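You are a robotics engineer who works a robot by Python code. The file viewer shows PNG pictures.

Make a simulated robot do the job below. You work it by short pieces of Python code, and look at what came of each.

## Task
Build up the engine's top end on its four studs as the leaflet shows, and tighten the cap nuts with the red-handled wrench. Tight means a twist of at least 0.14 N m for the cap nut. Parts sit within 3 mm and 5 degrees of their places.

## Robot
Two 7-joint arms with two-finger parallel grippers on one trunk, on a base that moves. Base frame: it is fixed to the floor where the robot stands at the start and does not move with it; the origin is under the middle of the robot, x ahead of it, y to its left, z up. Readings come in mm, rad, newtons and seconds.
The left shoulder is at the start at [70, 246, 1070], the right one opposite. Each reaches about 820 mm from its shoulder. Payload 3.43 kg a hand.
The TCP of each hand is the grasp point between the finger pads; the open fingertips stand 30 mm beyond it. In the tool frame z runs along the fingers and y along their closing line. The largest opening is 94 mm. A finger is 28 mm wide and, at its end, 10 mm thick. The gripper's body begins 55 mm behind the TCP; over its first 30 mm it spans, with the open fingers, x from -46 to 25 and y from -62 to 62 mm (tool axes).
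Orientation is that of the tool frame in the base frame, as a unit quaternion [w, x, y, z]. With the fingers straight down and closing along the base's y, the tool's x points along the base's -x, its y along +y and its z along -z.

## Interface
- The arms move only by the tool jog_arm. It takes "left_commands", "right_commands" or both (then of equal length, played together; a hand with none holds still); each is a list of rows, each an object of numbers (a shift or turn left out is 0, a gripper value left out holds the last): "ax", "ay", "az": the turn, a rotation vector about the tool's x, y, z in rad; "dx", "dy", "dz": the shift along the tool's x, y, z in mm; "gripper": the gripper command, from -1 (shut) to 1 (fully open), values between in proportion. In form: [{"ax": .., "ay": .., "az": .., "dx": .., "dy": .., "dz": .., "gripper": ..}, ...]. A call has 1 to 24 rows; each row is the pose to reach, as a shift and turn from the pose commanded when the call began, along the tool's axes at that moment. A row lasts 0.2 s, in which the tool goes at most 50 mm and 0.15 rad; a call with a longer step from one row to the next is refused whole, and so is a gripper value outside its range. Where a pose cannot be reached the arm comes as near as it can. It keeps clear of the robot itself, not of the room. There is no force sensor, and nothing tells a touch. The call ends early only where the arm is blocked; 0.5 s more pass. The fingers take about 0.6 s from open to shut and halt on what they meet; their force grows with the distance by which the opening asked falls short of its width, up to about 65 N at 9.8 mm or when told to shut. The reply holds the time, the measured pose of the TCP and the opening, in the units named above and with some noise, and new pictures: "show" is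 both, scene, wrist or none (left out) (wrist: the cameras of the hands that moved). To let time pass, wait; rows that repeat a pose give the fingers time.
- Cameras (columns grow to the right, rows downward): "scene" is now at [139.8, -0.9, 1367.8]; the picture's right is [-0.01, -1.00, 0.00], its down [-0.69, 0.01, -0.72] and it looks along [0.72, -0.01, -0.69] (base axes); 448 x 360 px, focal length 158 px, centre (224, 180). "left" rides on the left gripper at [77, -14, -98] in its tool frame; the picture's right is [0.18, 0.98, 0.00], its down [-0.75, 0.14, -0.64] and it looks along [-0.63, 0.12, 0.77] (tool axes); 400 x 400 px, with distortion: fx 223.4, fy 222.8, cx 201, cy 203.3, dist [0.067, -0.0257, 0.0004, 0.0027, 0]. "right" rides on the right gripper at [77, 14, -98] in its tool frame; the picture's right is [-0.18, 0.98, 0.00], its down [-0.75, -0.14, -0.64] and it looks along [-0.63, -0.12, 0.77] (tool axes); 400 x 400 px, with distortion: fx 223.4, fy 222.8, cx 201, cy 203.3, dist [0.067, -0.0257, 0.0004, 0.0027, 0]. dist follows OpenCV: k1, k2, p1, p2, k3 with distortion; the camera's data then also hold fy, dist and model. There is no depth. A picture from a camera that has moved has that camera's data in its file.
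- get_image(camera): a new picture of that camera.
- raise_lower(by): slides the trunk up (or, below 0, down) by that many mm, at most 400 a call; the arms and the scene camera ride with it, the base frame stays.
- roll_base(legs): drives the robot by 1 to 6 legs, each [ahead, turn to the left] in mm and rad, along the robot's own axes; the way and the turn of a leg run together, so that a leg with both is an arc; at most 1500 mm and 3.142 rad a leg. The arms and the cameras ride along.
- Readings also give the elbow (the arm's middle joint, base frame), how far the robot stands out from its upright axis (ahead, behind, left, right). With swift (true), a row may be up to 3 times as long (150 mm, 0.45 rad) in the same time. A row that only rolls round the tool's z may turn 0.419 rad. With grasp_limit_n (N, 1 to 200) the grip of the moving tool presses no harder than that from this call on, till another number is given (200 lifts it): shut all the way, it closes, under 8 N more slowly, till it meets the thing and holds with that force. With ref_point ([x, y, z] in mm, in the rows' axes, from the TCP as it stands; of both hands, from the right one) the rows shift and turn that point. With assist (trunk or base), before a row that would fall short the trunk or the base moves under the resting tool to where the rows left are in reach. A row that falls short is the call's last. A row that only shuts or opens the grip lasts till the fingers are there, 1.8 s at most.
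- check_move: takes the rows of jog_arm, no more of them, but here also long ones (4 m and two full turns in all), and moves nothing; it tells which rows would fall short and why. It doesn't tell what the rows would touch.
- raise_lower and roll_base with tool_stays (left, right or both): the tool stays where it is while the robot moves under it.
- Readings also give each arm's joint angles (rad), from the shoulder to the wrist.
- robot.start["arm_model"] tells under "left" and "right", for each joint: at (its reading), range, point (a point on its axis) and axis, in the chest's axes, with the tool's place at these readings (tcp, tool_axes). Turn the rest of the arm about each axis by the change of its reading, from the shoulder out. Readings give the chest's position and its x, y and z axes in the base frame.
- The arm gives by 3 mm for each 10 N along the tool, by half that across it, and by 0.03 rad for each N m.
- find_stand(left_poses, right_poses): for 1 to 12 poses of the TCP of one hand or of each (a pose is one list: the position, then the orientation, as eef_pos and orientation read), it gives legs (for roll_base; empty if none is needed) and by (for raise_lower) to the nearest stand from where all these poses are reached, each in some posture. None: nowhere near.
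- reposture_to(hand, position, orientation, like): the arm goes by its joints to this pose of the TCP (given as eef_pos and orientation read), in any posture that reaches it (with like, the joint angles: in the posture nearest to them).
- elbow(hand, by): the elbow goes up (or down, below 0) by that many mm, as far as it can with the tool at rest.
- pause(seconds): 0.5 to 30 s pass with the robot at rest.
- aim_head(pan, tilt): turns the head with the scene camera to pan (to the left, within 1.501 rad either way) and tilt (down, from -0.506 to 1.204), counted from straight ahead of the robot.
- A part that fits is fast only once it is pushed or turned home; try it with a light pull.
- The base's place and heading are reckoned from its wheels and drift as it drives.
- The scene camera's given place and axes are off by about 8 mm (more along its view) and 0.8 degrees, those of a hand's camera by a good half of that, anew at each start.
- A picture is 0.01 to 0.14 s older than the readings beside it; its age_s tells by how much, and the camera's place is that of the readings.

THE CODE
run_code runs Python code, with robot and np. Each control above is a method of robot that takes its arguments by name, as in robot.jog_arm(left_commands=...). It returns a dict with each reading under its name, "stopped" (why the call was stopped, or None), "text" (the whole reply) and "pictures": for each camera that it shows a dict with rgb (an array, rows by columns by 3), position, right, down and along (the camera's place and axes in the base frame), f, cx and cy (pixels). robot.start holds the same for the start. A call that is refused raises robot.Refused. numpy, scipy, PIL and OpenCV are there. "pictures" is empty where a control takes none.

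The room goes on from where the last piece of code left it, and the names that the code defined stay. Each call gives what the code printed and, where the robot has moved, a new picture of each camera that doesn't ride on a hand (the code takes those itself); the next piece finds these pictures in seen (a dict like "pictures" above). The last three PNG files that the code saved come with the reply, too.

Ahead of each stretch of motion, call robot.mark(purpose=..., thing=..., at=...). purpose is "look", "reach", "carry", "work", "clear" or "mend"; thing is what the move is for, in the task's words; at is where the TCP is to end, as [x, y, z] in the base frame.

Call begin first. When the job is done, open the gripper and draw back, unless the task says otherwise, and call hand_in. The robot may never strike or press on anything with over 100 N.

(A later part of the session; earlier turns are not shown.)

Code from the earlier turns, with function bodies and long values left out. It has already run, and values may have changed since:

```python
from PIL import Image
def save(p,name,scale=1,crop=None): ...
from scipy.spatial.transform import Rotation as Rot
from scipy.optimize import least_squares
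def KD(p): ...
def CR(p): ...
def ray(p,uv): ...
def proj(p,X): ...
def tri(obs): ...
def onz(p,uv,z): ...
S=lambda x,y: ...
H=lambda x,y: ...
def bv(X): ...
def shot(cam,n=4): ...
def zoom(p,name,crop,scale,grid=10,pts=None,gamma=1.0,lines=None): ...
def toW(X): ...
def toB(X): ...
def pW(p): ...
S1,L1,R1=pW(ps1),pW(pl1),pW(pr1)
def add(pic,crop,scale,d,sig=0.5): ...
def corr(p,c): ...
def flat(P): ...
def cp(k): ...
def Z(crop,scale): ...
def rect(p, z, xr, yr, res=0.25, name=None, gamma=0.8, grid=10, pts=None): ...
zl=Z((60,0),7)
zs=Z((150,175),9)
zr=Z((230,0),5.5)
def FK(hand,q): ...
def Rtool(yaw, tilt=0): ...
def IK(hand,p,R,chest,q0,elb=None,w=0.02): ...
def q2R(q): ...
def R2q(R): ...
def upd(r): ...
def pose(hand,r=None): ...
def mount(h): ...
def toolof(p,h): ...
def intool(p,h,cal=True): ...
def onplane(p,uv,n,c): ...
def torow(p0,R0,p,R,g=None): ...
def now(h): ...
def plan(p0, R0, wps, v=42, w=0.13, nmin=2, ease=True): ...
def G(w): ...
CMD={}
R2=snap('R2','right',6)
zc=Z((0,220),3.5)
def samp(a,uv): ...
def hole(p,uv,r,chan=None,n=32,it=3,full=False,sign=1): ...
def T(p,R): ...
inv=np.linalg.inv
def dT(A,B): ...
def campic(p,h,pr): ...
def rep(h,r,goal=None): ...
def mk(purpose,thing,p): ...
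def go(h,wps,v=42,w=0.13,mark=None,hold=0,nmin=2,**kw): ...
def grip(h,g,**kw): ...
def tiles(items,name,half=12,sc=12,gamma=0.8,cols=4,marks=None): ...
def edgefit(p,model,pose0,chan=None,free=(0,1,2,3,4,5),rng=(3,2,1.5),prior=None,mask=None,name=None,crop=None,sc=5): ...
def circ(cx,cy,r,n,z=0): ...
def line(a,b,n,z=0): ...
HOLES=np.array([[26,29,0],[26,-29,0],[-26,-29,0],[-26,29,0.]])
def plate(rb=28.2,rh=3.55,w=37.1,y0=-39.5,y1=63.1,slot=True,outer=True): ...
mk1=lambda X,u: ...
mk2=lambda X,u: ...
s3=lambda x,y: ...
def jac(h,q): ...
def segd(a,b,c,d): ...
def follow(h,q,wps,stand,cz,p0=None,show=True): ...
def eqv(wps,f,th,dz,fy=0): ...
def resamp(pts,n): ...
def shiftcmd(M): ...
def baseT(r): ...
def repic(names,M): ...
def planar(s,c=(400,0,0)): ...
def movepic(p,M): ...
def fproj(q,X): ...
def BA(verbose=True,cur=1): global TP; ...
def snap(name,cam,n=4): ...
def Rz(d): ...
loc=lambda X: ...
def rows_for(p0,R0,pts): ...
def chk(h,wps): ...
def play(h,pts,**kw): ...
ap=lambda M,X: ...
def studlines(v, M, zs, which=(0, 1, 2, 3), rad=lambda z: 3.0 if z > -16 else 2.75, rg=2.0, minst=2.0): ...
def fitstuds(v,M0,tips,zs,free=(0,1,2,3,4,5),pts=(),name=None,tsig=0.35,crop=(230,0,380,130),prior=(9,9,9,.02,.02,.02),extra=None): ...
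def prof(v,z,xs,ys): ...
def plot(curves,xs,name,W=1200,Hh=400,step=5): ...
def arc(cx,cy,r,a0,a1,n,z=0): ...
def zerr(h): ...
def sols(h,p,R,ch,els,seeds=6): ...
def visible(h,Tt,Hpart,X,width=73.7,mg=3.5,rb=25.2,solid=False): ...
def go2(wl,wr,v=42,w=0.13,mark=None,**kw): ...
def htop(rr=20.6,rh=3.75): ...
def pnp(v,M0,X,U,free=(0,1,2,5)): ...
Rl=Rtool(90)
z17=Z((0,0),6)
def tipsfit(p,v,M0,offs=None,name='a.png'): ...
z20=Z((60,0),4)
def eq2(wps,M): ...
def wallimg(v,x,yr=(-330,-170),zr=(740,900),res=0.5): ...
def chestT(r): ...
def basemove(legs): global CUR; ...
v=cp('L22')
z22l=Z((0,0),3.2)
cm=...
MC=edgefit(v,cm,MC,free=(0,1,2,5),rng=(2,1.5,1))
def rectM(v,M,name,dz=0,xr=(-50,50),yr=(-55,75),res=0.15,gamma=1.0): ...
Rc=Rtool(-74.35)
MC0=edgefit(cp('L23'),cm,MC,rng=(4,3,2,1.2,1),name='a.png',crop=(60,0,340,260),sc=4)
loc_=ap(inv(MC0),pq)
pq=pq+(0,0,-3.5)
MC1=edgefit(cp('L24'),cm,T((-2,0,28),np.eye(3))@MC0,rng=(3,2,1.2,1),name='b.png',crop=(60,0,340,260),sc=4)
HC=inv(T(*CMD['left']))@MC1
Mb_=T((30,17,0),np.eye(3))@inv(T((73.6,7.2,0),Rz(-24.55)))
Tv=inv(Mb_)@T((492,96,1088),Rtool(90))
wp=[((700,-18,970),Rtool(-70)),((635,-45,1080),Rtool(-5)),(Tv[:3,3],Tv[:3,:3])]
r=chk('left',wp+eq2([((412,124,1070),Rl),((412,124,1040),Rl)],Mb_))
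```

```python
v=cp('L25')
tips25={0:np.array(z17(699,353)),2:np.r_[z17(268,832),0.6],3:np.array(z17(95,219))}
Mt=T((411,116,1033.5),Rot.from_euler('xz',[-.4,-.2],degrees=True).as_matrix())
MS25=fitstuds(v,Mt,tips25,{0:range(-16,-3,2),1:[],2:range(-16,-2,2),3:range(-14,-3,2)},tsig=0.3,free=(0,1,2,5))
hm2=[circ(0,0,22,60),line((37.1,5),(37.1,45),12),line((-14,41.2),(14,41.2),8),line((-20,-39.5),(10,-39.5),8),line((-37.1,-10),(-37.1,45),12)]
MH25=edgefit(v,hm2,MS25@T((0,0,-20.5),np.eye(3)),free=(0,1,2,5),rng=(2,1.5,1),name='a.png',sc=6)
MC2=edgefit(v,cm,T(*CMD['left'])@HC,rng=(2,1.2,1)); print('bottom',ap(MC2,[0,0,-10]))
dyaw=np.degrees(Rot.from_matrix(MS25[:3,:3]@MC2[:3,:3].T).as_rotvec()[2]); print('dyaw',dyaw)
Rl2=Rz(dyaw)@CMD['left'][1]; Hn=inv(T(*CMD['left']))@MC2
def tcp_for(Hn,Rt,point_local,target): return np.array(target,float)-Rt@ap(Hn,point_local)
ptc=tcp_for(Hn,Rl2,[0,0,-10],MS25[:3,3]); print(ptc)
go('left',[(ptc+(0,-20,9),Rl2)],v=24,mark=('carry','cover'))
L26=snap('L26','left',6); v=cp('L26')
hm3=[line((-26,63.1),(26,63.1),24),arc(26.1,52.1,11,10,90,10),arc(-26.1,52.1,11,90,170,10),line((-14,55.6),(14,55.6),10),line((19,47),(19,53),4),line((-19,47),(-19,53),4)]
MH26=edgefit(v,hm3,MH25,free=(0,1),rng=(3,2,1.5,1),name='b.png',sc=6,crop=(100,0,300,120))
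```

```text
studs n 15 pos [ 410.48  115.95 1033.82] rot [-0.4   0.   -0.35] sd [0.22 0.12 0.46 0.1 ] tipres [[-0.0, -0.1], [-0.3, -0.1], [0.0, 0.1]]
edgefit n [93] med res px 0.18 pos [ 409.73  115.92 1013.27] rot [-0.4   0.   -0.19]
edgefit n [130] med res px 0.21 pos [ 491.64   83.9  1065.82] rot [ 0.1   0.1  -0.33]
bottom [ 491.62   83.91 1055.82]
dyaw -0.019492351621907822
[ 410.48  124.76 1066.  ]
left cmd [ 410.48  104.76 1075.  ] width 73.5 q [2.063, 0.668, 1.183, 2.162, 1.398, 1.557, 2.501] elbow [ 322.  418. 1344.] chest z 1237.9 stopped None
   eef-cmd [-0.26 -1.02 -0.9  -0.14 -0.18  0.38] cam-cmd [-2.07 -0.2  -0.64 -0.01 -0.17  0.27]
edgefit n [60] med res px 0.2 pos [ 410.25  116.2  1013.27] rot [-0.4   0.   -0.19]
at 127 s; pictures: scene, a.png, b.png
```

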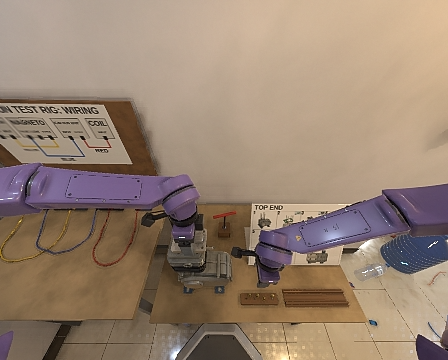

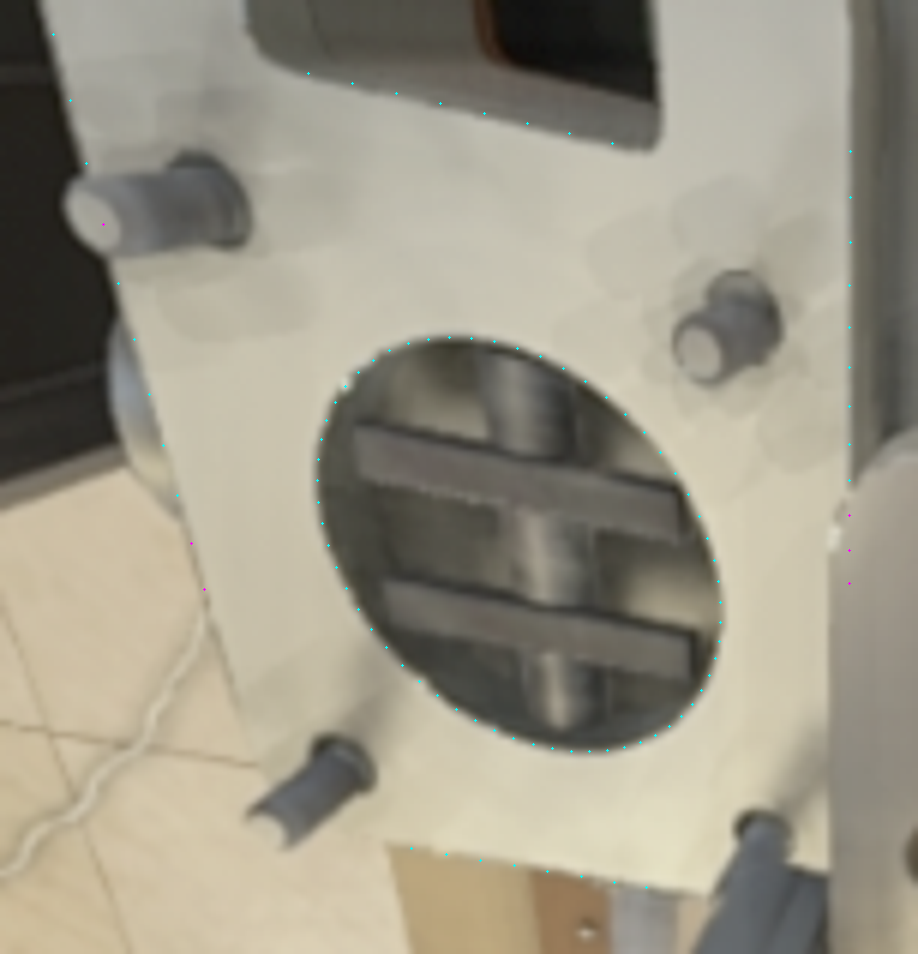

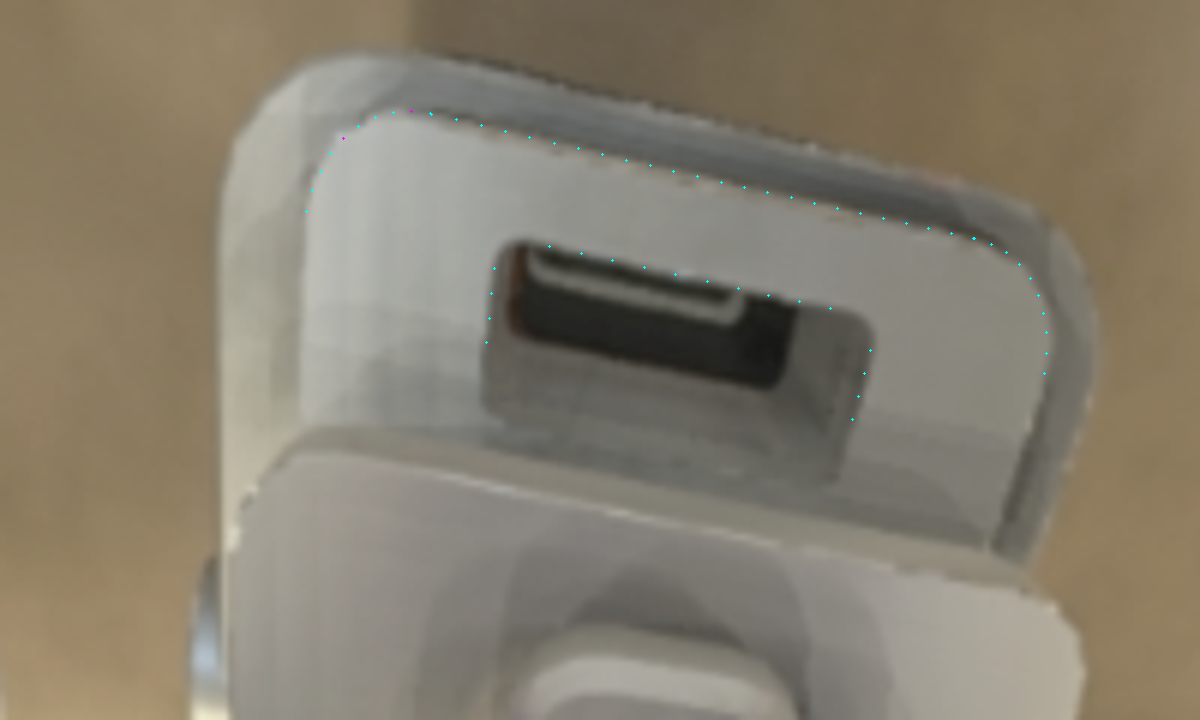

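```python
pt3=ptc+(0.5,0.25,0)
mk('carry','cover',pt3+(0,0,-20.5))
play('left',[(pt3+(0,y_,z_),Rl2) for y_,z_ in((-14,7),(-6,5),(-1,4),(0,3),(0,3),(0,1),(0,-1.5),(0,-4),(0,-7),(0,-10),(0,-13))])
L27=snap('L27','left',4); v=cp('L27')
MC3=edgefit(v,cm[4:],T(*CMD['left'])@Hn,rng=(2,1.2,1),name='b.png',crop=(60,0,340,260),sc=4); print((inv(T(*CMD['left']))@MC3)[:3,3],Hn[:3,3])
```

```text
left cmd [ 410.98  125.01 1053.  ] width 73.5 q [2.04, 0.724, 1.129, 2.194, 1.349, 1.52, 2.494] elbow [ 318.  433. 1335.] chest z 1238.1 stopped None
   eef-cmd [-2.32 -1.4  -0.2  -0.14 -0.18  0.38] cam-cmd [-0.24 -2.09  0.85  0.05 -0.06  0.38]
edgefit n [58] med res px 0.1 pos [ 410.95  116.8  1030.96] rot [ 0.24  0.22 -0.51]
[-8.21  0.06 22.04] [-8.83  0.11 22.18]
at 129 s; pictures: scene, b.png
```

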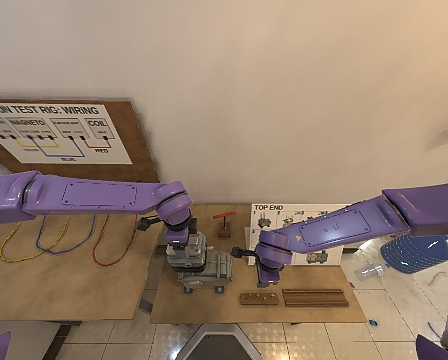

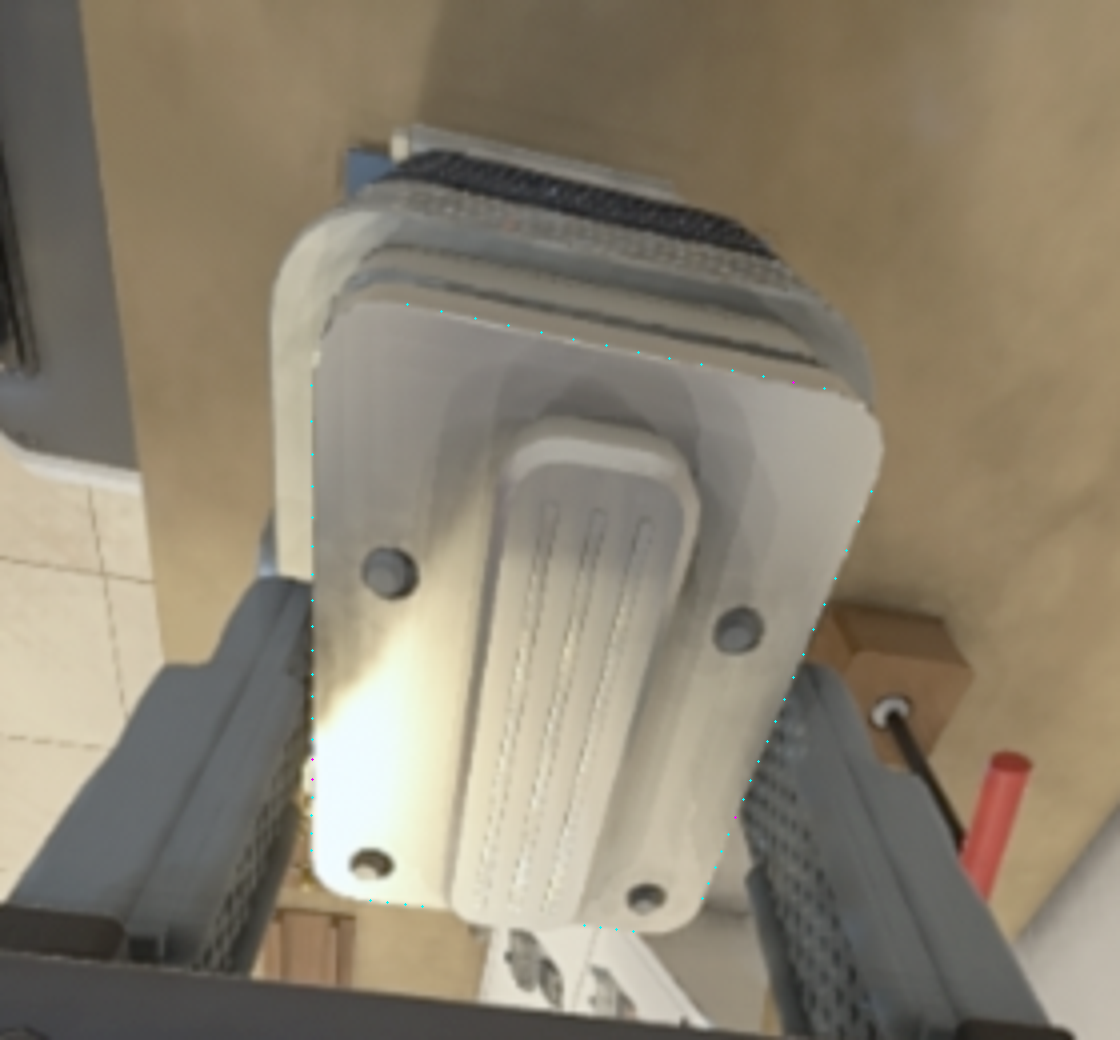

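```python
pz=pt3+(0,-0.2,-20.3)
play('left',[(pz+(0,0,4.5),Rl2),(pz+(0,0,2),Rl2),(pz,Rl2),(pz,Rl2),(pz,Rl2,G(88))])
L28=snap('L28','left',6); v=cp('L28')
MC4=edgefit(v,cm[4:],T((0,0,-7.4),np.eye(3))@MC3,rng=(3,2,1.2,1),name='b.png',crop=(60,0,340,260),sc=4)
u=tipsfit(L28,v,T((411,116.3,1033.5),MS25[:3,:3]))
```

```text
left cmd [ 410.98  124.81 1045.7 ] width 88.3 q [2.028, 0.724, 1.122, 2.196, 1.337, 1.504, 2.503] elbow [ 319.  433. 1331.] chest z 1238.1 stopped None
   eef-cmd [-2.04 -2.26  1.3  -0.23 -0.11  0.22] cam-cmd [-0.04 -0.64  0.93 -0.15 -0.1   0.32]
edgefit n [61] med res px 0.12 pos [ 410.7   116.5  1024.84] rot [ 0.07 -0.02 -0.53]
at 131 s; pictures: scene, b.png, a.png
```

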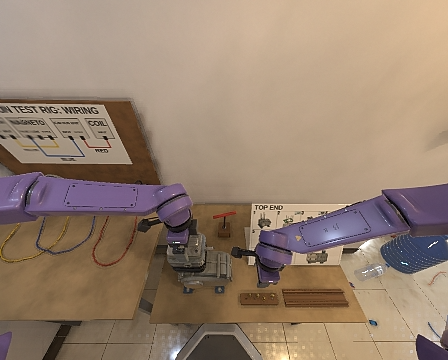

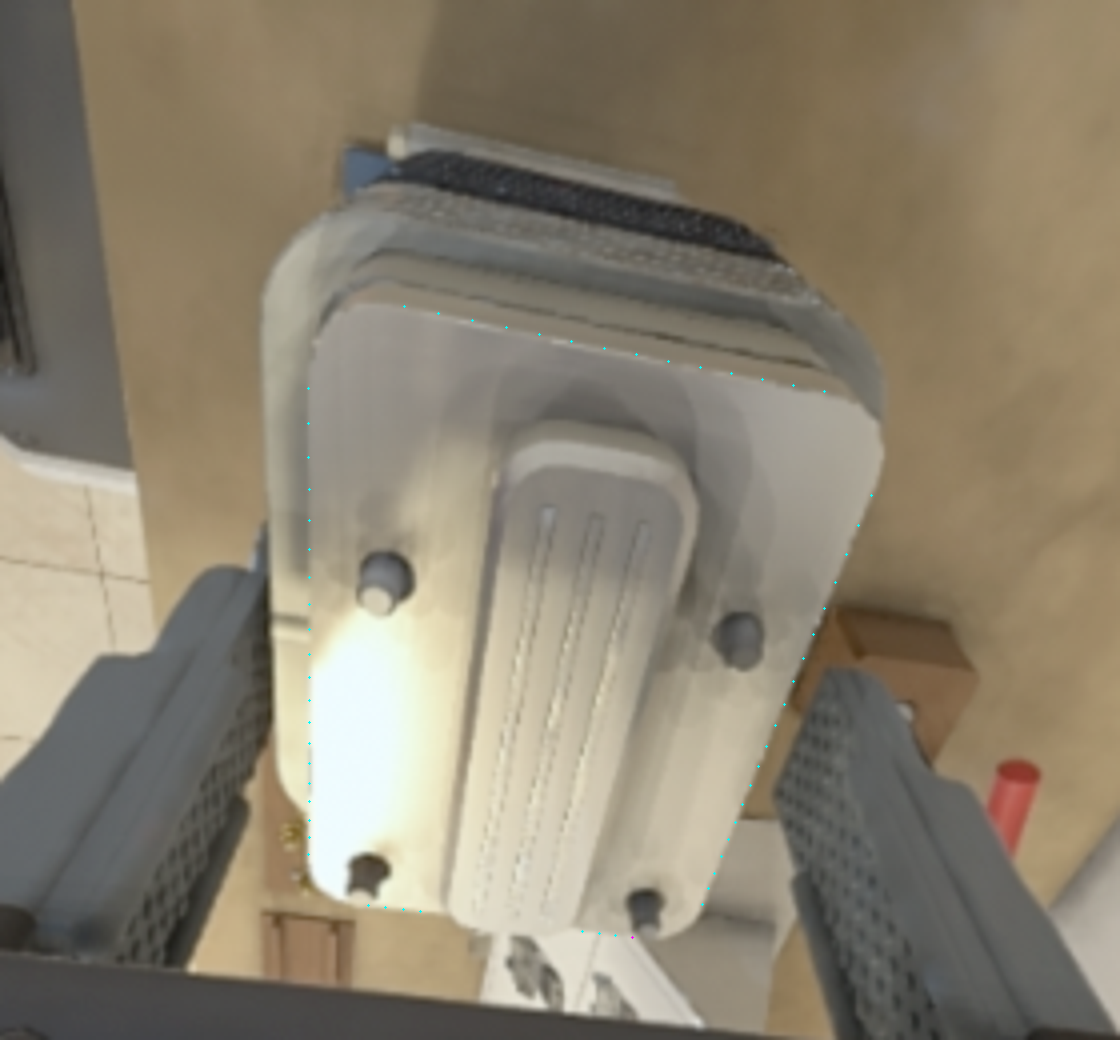

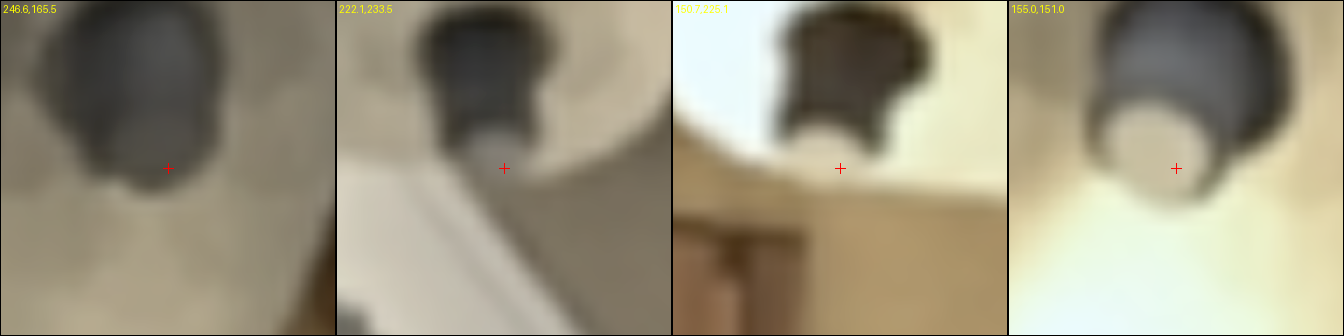

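```python
v=cp('L28'); Mi=inv(MC4)
for h_ in(8,10,11,12,13,14): print(h_,ap(Mi,onz(v,z20(590,467),MC4[2,3]+h_)).round(1),ap(Mi,onz(v,z20(520,934),MC4[2,3]+h_)).round(1))
zn=Z((40,0),7)
n33={'n1':(549,605),'n2':(614,795),'n3':(617,922),'n4':(722,1072),'p1':(448,517),'p2':(539,732),'p4':(678,1075)}
n34={'n1':(360,172),'n2':(371,226),'n3':(365,262),'n4':(388,306),'p1':(336,147),'p2':(351,209),'p4':(377,305)}
n12={'n2':(171,58),'n3':(176,112),'n4':(218,177),'p2':(145,35)}
NP={}
for k in n33:
    ob=[(cp('R33'),zn(*n33[k])),(cp('R34'),H(*n34[k]))]+([(cp('R12'),H(*n12[k]))] if k in n12 else [])
    NP[k],e=tri(ob); print(k,NP[k],e)
rect(cp('R34'),757,(280,350),(-225,-65),0.125,'a.png'); rect(cp('R33'),757,(280,350),(-225,-65),0.125,'b.png')
zoom(R2,'c.png',(160,205,190,230),24,grid=5)
```

```text
8 [-1.7 51.8  7.9] [  2.8 -33.7   8. ]
10 [-1.9 52.4  9.9] [  2.5 -31.5  10. ]
11 [-2.  52.8 10.9] [  2.4 -30.4  11. ]
12 [-2.1 53.1 11.9] [  2.2 -29.3  12. ]
13 [-2.2 53.4 12.9] [  2.1 -28.3  13. ]
14 [-2.2 53.8 13.9] [  1.9 -27.2  14. ]
n1 [ 323.17 -103.42  751.57] [array([-0. , -0.2]), array([0. , 0.2])]
n2 [ 321.86 -135.14  756.18] [array([-0.6,  0.2]), array([-0.3,  0.6]), array([ 1.1, -0.9])]
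n3 [ 311.71 -158.24  755.39] [array([-0.9,  0.1]), array([-0.2,  0.6]), array([ 1.3, -0.8])]
n4 [ 319.84 -194.25  754.67] [array([-0.8,  0.5]), array([-0.3,  0.2]), array([ 1.3, -0.9])]
p1 [312.78 -87.44 753.16] [array([-0.1, -0.3]), array([0. , 0.3])]
p2 [ 310.93 -123.45  750.87] [array([-0.5,  0.3]), array([-0.4,  0.4]), array([ 1., -1.])]
p4 [ 312.39 -191.65  755.45] [array([-0. , -0.4]), array([0. , 0.4])]
at 131 s; pictures: a.png, b.png, c.png
```

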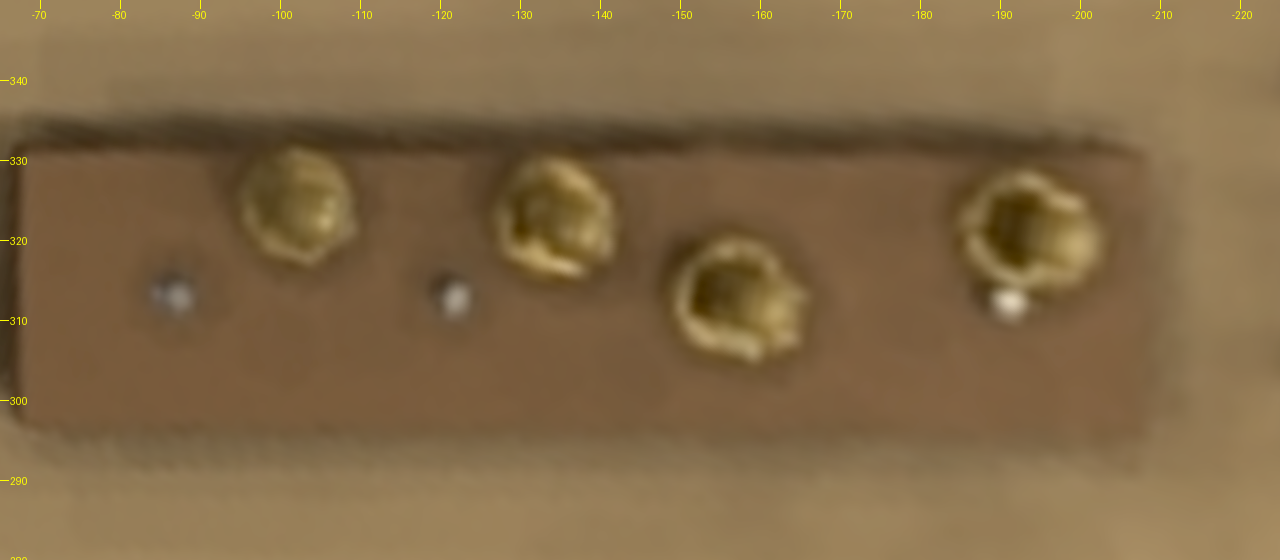

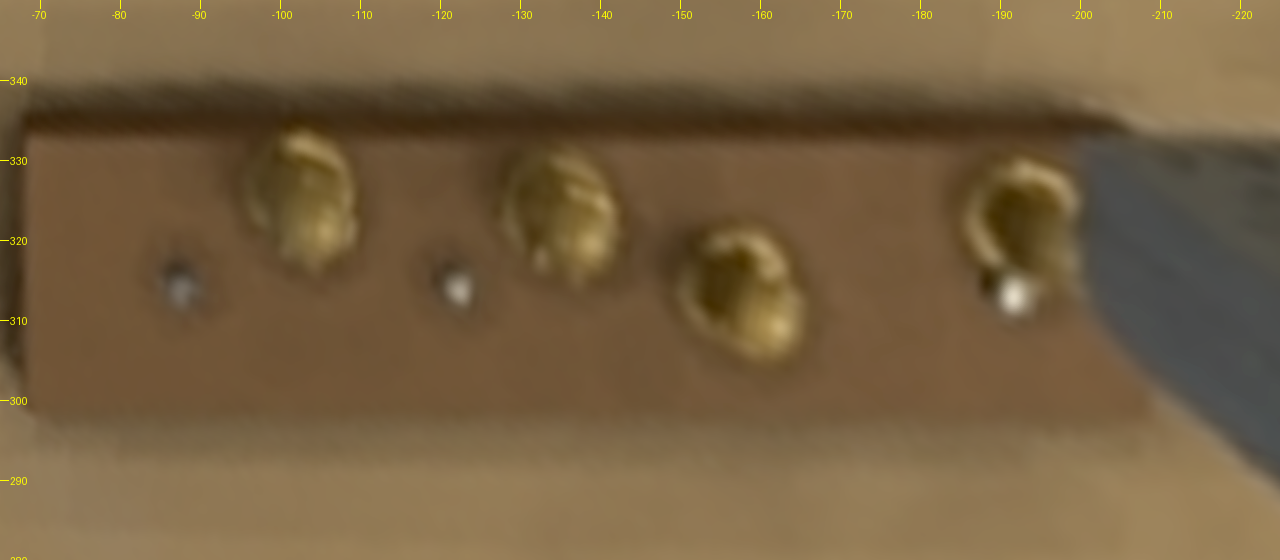

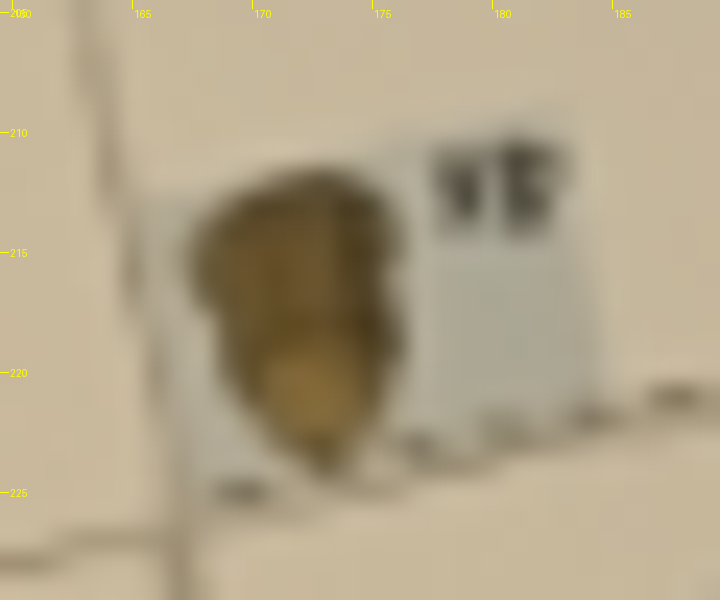

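```python
Rlo=Rtool(90,-28)
wl=[((411,128,1082),Rl2,G(88)),((416,190,1098),Rtool(90,-10),1),((424,272,1085),Rlo,1)]
wr=[((326,-104,900),Rtool(90),G(36)),((323.5,-103,806),Rtool(90),G(28))]
r1=chk('left',wl); r2=chk('right',wr)
if 'every' in r1['text'] and 'every' in r2['text']:
    go2(wl,wr,v=26,w=0.1,mark=('reach','cap nut',(323.5,-103,806)))
    R35=snap('R35','right',8); L29=snap('L29','left',8)
    zoom(R35,'r.png',(150,90,250,240),7,gamma=0.8)
    zoom(L29,'l.png',(120,130,280,250),7,gamma=1,pts=proj(cp('L29'),np.array([410.5,116,1033])+HOLES))
```

```text
every row is in reach
every row is in reach
left cmd [ 424.  272. 1085.] width 94.0 q [2.122, 1.525, 1.061, 2.206, 1.559, 1.527, 1.759] elbow [ 144.  550. 1245.] chest z 1238.1 stopped None
   eef-cmd [-2.87  0.01  1.   -0.14  0.05  0.06] cam-cmd [-2.08 -0.03 -0.02 -0.04  0.13 -0.02]
right cmd [ 323.5 -103.   806. ] width 28.6 q [1.695, 0.37, 0.613, 2.142, 0.857, 0.887, 0.099] elbow [ 370. -320. 1249.] chest z 1238.1 stopped None
   eef-cmd [-4.08 -2.74 -0.6   0.01  0.57  0.19] cam-cmd [-3.99 -2.2  -0.81 -0.19  0.52  0.14]
at 133 s; pictures: scene, r.png, l.png
```

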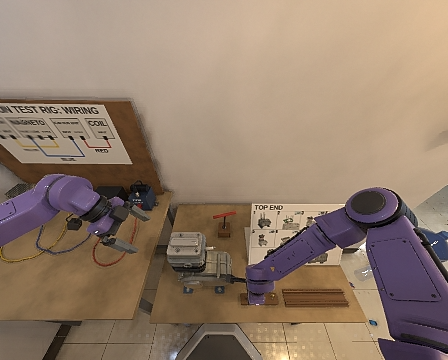

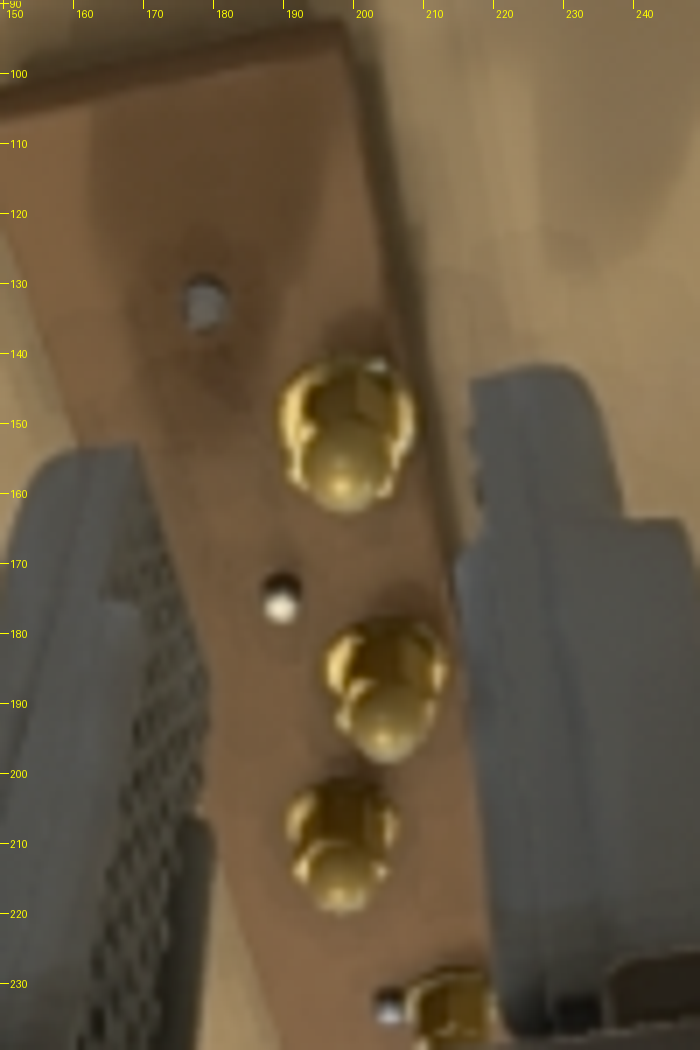

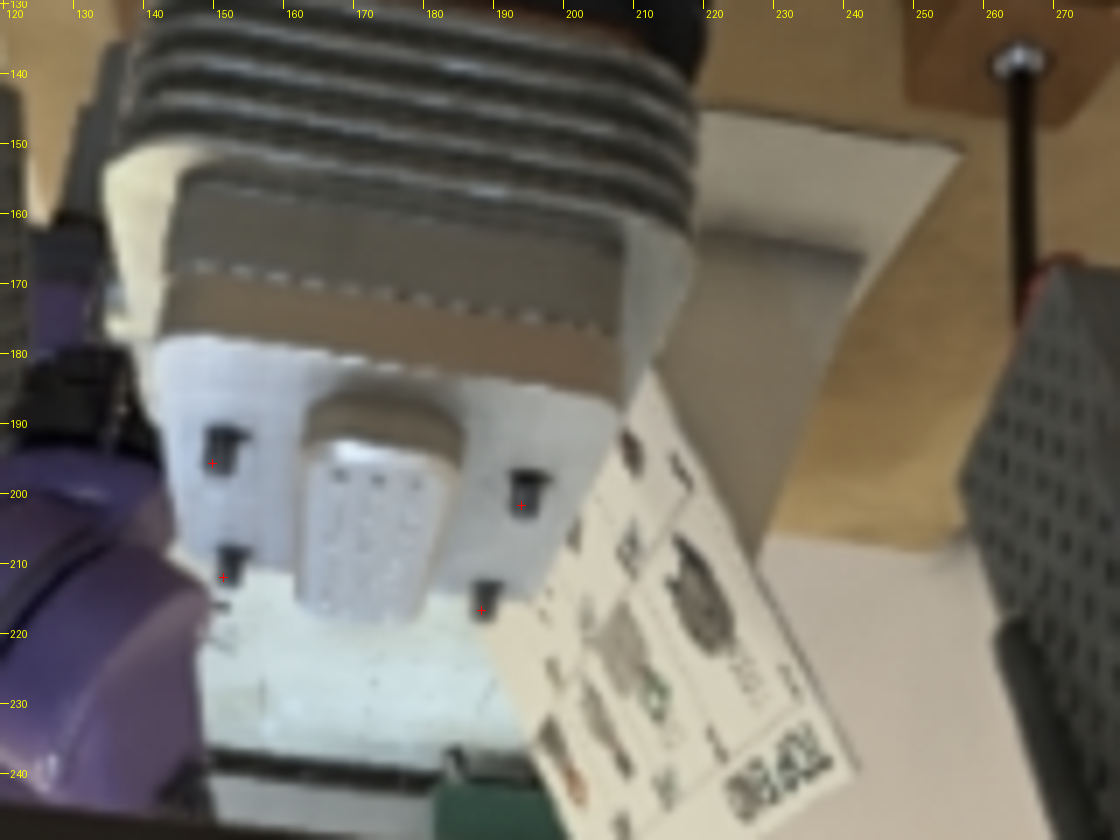

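```python
R35=snap('R35','right',16); v=cp('R35'); z35=Z((150,90),7)
tiles([(R35,z35(346,433)),(R35,z35(386,690)),(R35,z35(341,843))],'a.png',half=14,sc=16,gamma=0.8,cols=3)
for z in(748,750,752,754,756):
    P=[onz(v,z35(*u),z) for u in((204,307),(282,607),(390,1010))]; print(z,np.round(P,1).tolist(),np.linalg.norm(P[0]-P[1]).round(1),np.linalg.norm(P[0]-P[2]).round(1))
for z in(744,746,748,750):
    print(z,'board corner',onz(v,z35(341,47),z),onz(cp('R34'),H(358,101),z),onz(cp('R33'),zn(500,355),z), 'peg1',onz(cp('R34'),H(336,147),z+4),onz(cp('R34'),H(377,305),z+4))
```

```text
748 [[312.6, -89.5, 748.0], [312.3, -126.6, 748.0], [312.2, -198.2, 748.0]] 37.1 108.7
750 [[313.0, -88.7, 750.0], [312.7, -125.4, 750.0], [312.6, -196.1, 750.0]] 36.7 107.4
752 [[313.4, -88.0, 752.0], [313.1, -124.1, 752.0], [312.9, -193.9, 752.0]] 36.2 106.0
754 [[313.7, -87.2, 754.0], [313.4, -122.9, 754.0], [313.3, -191.8, 754.0]] 35.7 104.6
756 [[314.1, -86.4, 756.0], [313.8, -121.7, 756.0], [313.6, -189.6, 756.0]] 35.2 103.2
744 board corner [331.14 -69.19 744.  ] [330.88 -69.07 744.  ] [328.63 -68.77 744.  ] peg1 [312.02 -87.9  748.  ] [ 311.31 -194.65  748.  ]
746 board corner [331.26 -68.69 746.  ] [331.08 -68.9  746.  ] [329.3  -68.69 746.  ] peg1 [312.34 -87.61 750.  ] [ 311.63 -193.68  750.  ]
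748 board corner [331.37 -68.19 748.  ] [331.27 -68.73 748.  ] [329.98 -68.61 748.  ] peg1 [312.65 -87.32 752.  ] [ 311.95 -192.72  752.  ]
750 board corner [331.49 -67.69 750.  ] [331.47 -68.56 750.  ] [330.66 -68.53 750.  ] peg1 [312.97 -87.03 754.  ] [ 312.27 -191.75  754.  ]
at 133 s; pictures: a.png
```

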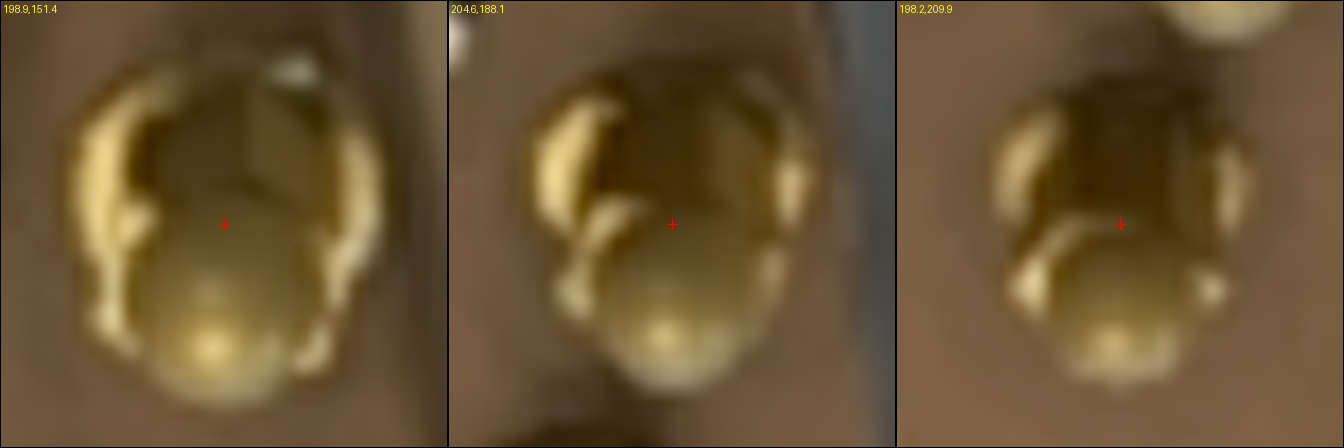

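```python
def nutmodel(c,yaw,hh=10.0,af=10.0,rf=7.1,rd=4.6,top=14.5):
    t=np.linspace(0,2*np.pi,40); L=[np.c_[c[0]+rf*np.cos(t),c[1]+rf*np.sin(t),np.full(40,c[2]+z)] for z in(0,1.5)]
    a=np.radians(yaw+30+60*np.arange(7)); r=af/np.sqrt(3); Hx=np.c_[c[0]+r*np.cos(a),c[1]+r*np.sin(a),np.full(7,c[2]+hh)]
    L.append(Hx); L+=[np.array([p,p-[0,0,hh-1.5]]) for p in Hx[:6]]
    return L
def nutover(v,c,yaw,**k):
    out=[]
    for L in nutmodel(c,yaw,**k):
        P=np.vstack([np.linspace(L[i],L[i+1],14 if len(L)<10 else 2) for i in range(len(L)-1)]); out.append(fproj(v,P))
    return out
tl=lambda c,x,y,half=14,sc=16:np.array([c[0]+x/sc-half,c[1]+y/sc-half])
c1=z35(346,433)
for z in(758,760,762):
    P=np.array([onz(v,tl(c1,*u),z) for u in((245,185),(345,262),(315,368),(100,322),(128,215))]); 
    f=lambda x:np.hypot(*(P[:,:2]-x[:2]).T)-x[2]; s=least_squares(f,[324,-103,5.8]); print(z,s.x,np.degrees(np.arctan2(*(P[:,:2]-s.x[:2]).T[::-1]))%60)
for z in(750,751.5,753):
    P=np.array([onz(v,tl(c1,*u),z) for u in((72,190),(382,195),(105,95),(225,45),(350,105),(85,255),(370,255))]); f=lambda x:np.hypot(*(P[:,:2]-x[:2]).T)-x[2]; s=least_squares(f,[324,-103,7]); print('flange',z,s.x,s.fun.round(1))
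tiles([(R35,c1)]*2,'a.png',half=14,sc=20,cols=2,marks=[nutover(v,(324,-103,750),40),None])
```

```text
758 [ 324.42 -104.7     5.69] [7.72 5.78 8.53 1.78 4.78]
760 [ 324.64 -103.67    5.61] [7.72 5.78 8.53 1.78 4.78]
762 [ 324.85 -102.64    5.53] [7.72 5.78 8.53 1.78 4.78]
flange 750 [ 324.81 -103.76    7.35] [-0.1 -0.1  0.1  0.  -0.1  0.   0.1]
flange 751.5 [ 324.96 -103.04    7.28] [-0.1 -0.1  0.1  0.  -0.1  0.   0.1]
flange 753 [ 325.11 -102.31    7.2 ] [-0.1 -0.1  0.1  0.  -0.1  0.   0.1]
at 133 s; pictures: a.png
```

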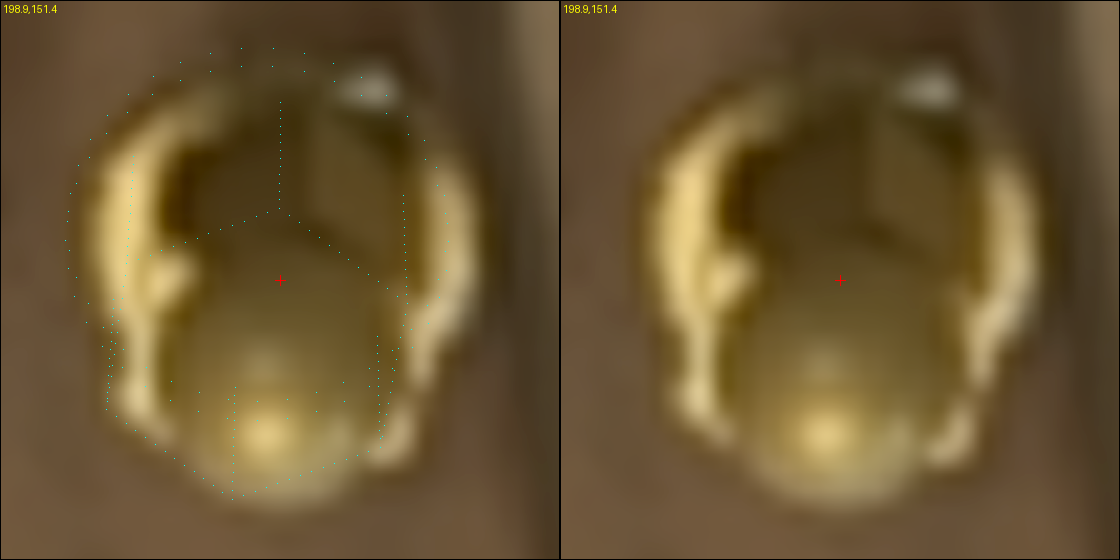

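```python
Tt=intool(R1,'right'); print('plate corners',[onplane(Tt,zc(*u),(1,0,0),24.3).round(1) for u in((1218,22),(1380,243),(130,155))])
print('case right end',tri([(cp('R1'),zr(203,160)),(cp('S1'),zs(728,738)),(cp('L1'),zl(112,135))]))
for z in(800,820,840): print(z,onz(cp('R1'),zr(200,300),z))
Rn=Rtool(5.7); n1=np.array([324.8,-103.5,750.]); ex=lambda R:R[:,0]
pn=n1+7*ex(Rn)
chk('right',[(np.r_[pn[:2],800],Rn),(np.r_[pn[:2],784],Rn),((335,-110,900),Rn),((400,-60,1080),Rtool(0)),((443,145,1085),Rtool(0)),((443,145,1058),Rtool(0))])
```

```text
plate corners [array([ 24.3,  46.4, -56.5]), array([ 24.3,  46.5, -74.2]), array([ 24.3, -45.6, -55.4])]
case right end (array([359.17, -33.51, 806.63]), [array([ 0.2, -2.2]), array([ 0.4, -0.2]), array([0.9, 1.9])])
800 [397.26 -33.18 800.  ]
820 [394.03 -37.53 820.  ]
840 [390.79 -41.87 840.  ]
every row is in reach
at 133 s; pictures: scene
```

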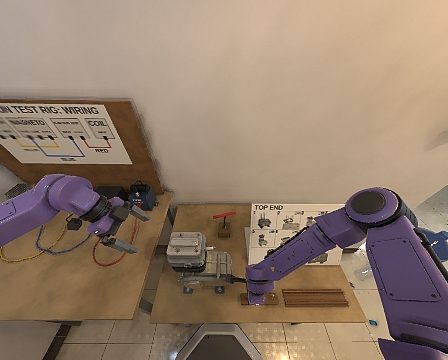

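```python
go('right',[(np.r_[pn[:2],799],Rn,G(21))],w=0.14,mark=('reach','cap nut'))
R36=snap('R36','right',12); v=cp('R36')
c=proj(v,[n1+(0,0,6)])[0]
zoom(R36,'r.png',(140,110,260,240),7,gamma=0.8)
tiles([(R36,c)]*2,'a.png',half=16,sc=18,cols=2,marks=[nutover(v,n1,35.7),None])
```

```text
right cmd [ 331.77 -102.8   799.  ] width 23.0 q [1.421, 0.614, 0.883, 2.103, 0.681, 1.182, 1.265] elbow [ 340. -379. 1180.] chest z 1238.1 stopped None
   eef-cmd [-3.6  -2.36 -0.8  -0.17  0.32  0.02] cam-cmd [-3.   -2.79 -1.6  -0.18  0.16  0.13]
at 136 s; pictures: scene, r.png, a.png
```

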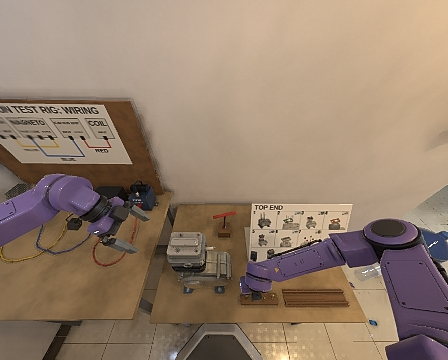

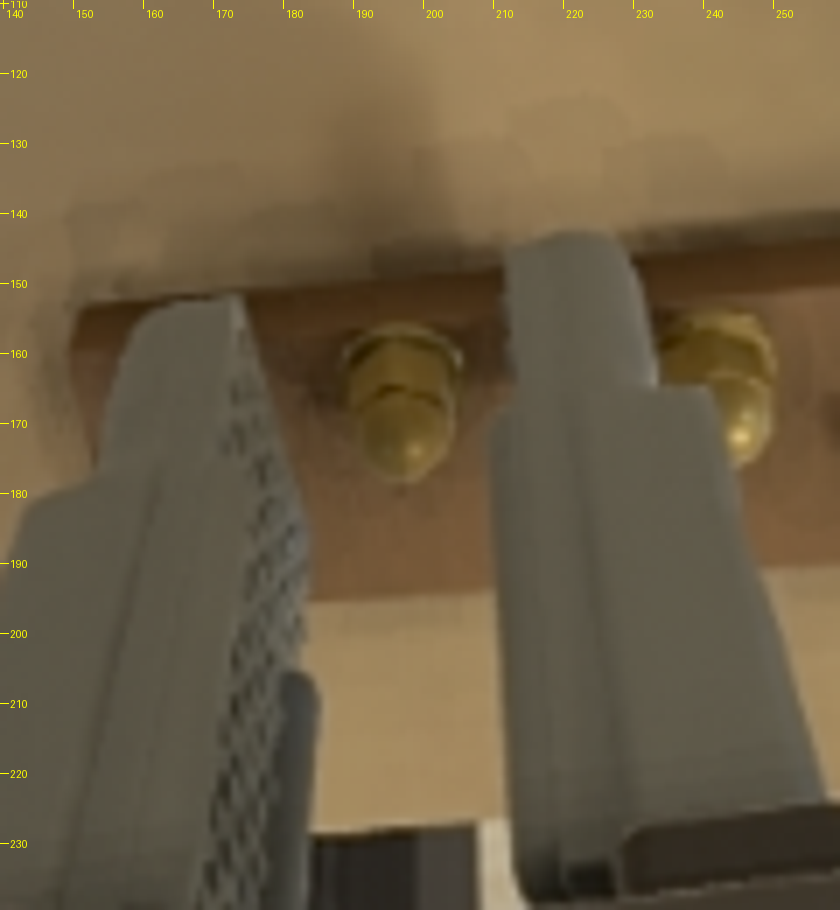

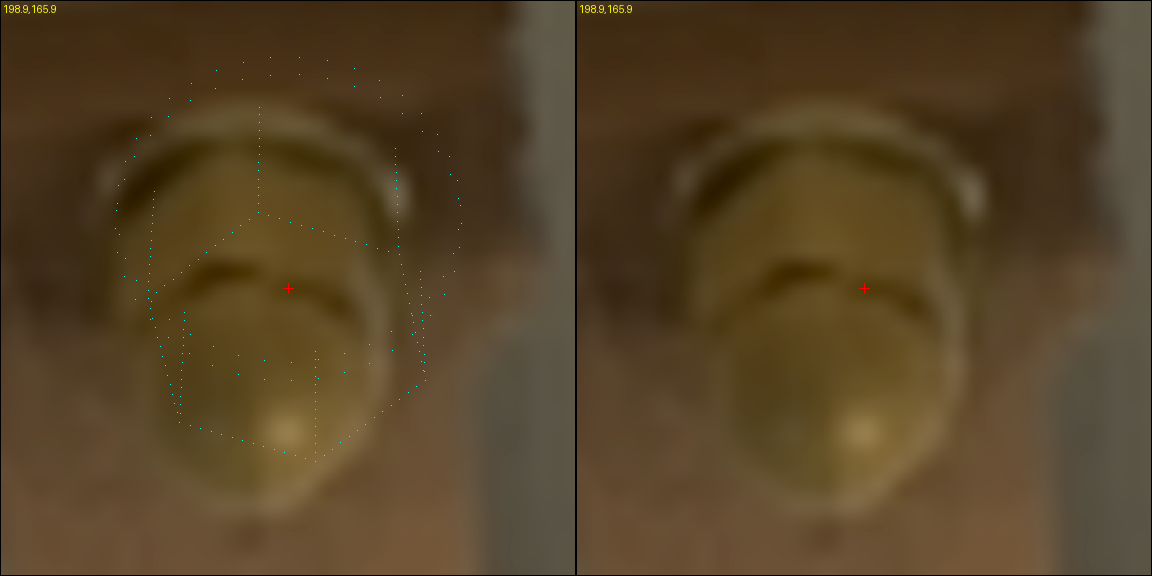

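```python
im=Image.new('RGB',(1400,1000))
for i,nm in enumerate(('R34','R35','R36')):
    rect(cp(nm),750,(285,345),(-135,-55),0.125,'t.png',gamma=0.6); im.paste(Image.open('t.png'),(700*(i%2),500*(i//2)))
im.save('a.png')
xs=np.arange(285,345,0.1)
plot([[(nm,prof(cp(nm),750,xs,ys)) for nm,ys in(('R34',np.arange(-80,-72)),('R35',np.arange(-80,-72)),('R36',np.arange(-74,-70,0.5)),('R36',np.arange(-160,-150,0.5)),('R36',np.arange(-95,-92,0.5)))]],xs,'b.png',Hh=500)
```

```text
at 136 s; pictures: t.png, a.png, b.png
```

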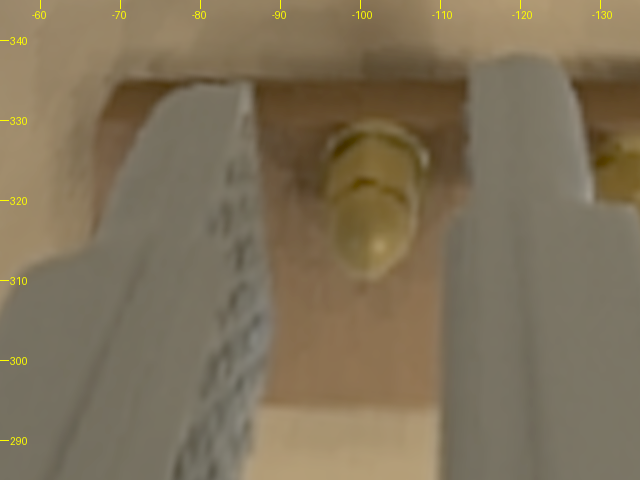

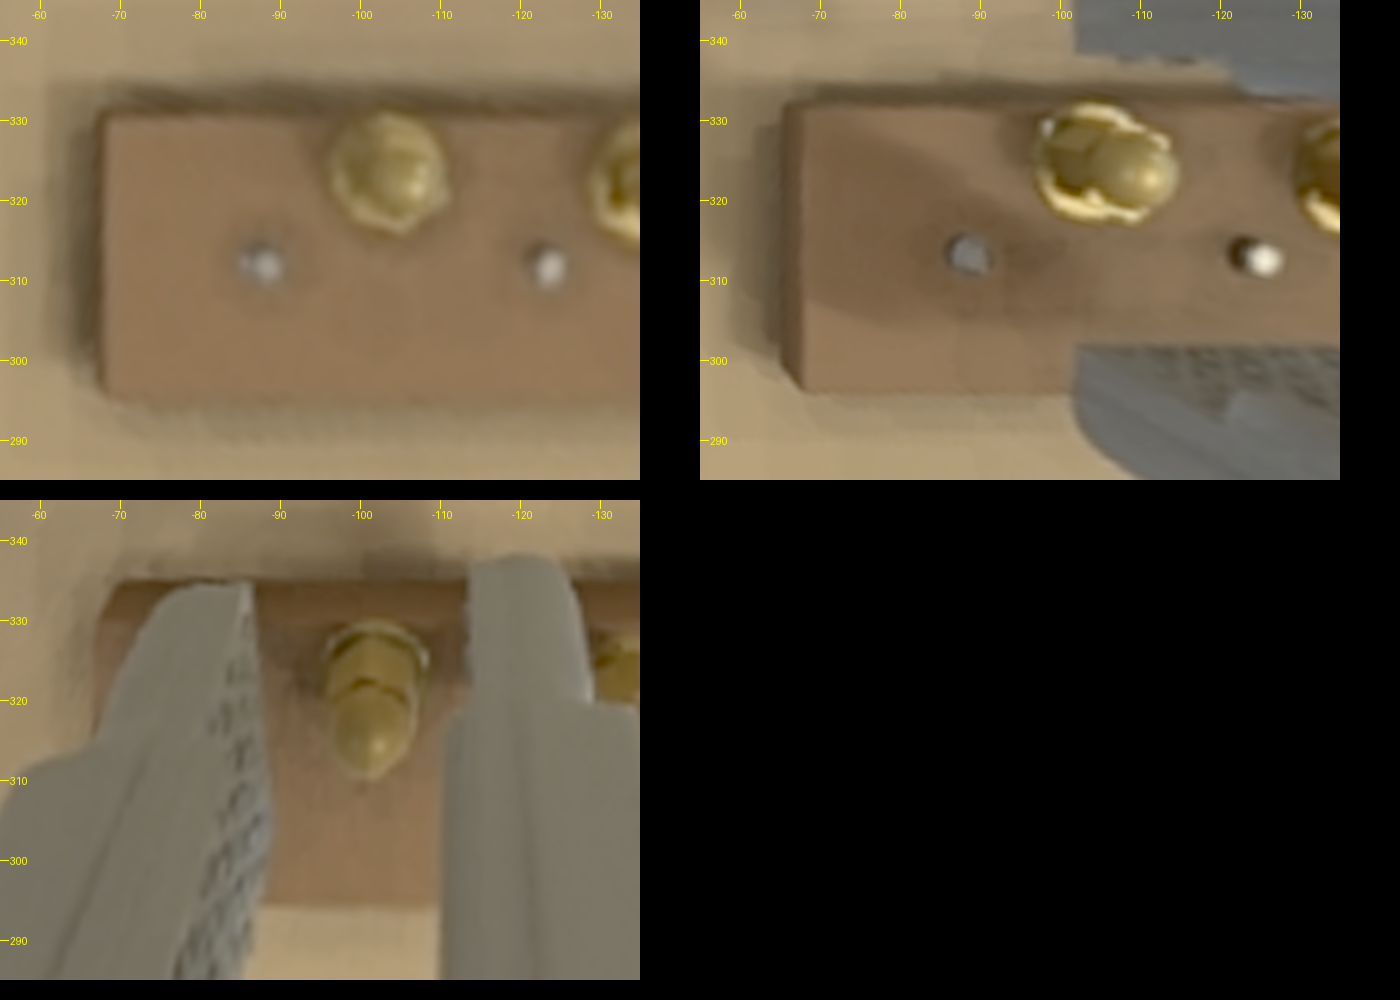

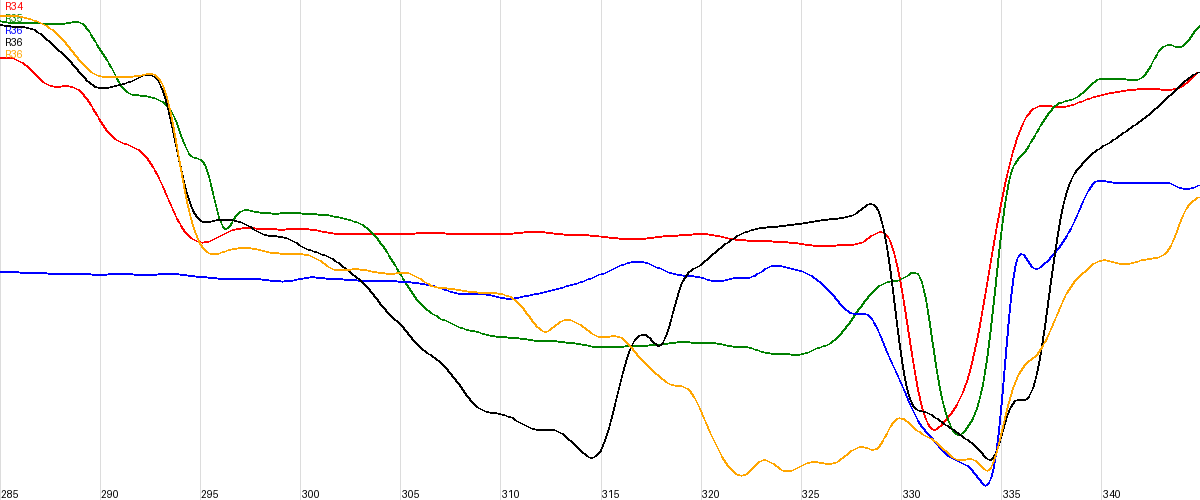

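```python
n1=np.array([322.9,-102.0,750.]); pn=np.r_[(n1+7*ex(Rn))[:2],783.9]
mk('reach','cap nut',pn)
play('right',[(pn+(0,0,10),Rn),(pn+(0,0,4),Rn),(pn,Rn),(pn,Rn)])
R37=snap('R37','right',8)
grip('right',-1,grasp_limit_n=12)
R38=snap('R38','right',8); v=cp('R38'); c=proj(v,[n1+(0,0,6)])[0]
tiles([(R37,c),(R38,c)],'a.png',half=24,sc=13,cols=2,marks=[nutover(v,n1,35.7,rf=6.8)]*2,gamma=0.6)
```

```text
right cmd [ 329.87 -101.3   783.9 ] width 22.7 q [1.386, 0.595, 0.878, 2.066, 0.663, 1.161, 1.278] elbow [ 339. -376. 1172.] chest z 1238.2 stopped None
   eef-cmd [-2.57 -4.1   1.6  -0.06  0.34  0.14] cam-cmd [-2.69 -1.76  0.01 -0.1   0.16  0.19]
right cmd [ 329.87 -101.3   783.9 ] width 9.3 q [1.382, 0.593, 0.878, 2.063, 0.663, 1.159, 1.278] elbow [ 339. -371. 1172.] chest z 1238.1 stopped None
   eef-cmd [-3.51 -2.9  -0.1  -0.06  0.34  0.14] cam-cmd [-3.94 -2.27  0.14 -0.11  0.26  0.12]
at 139 s; pictures: scene, a.png
```

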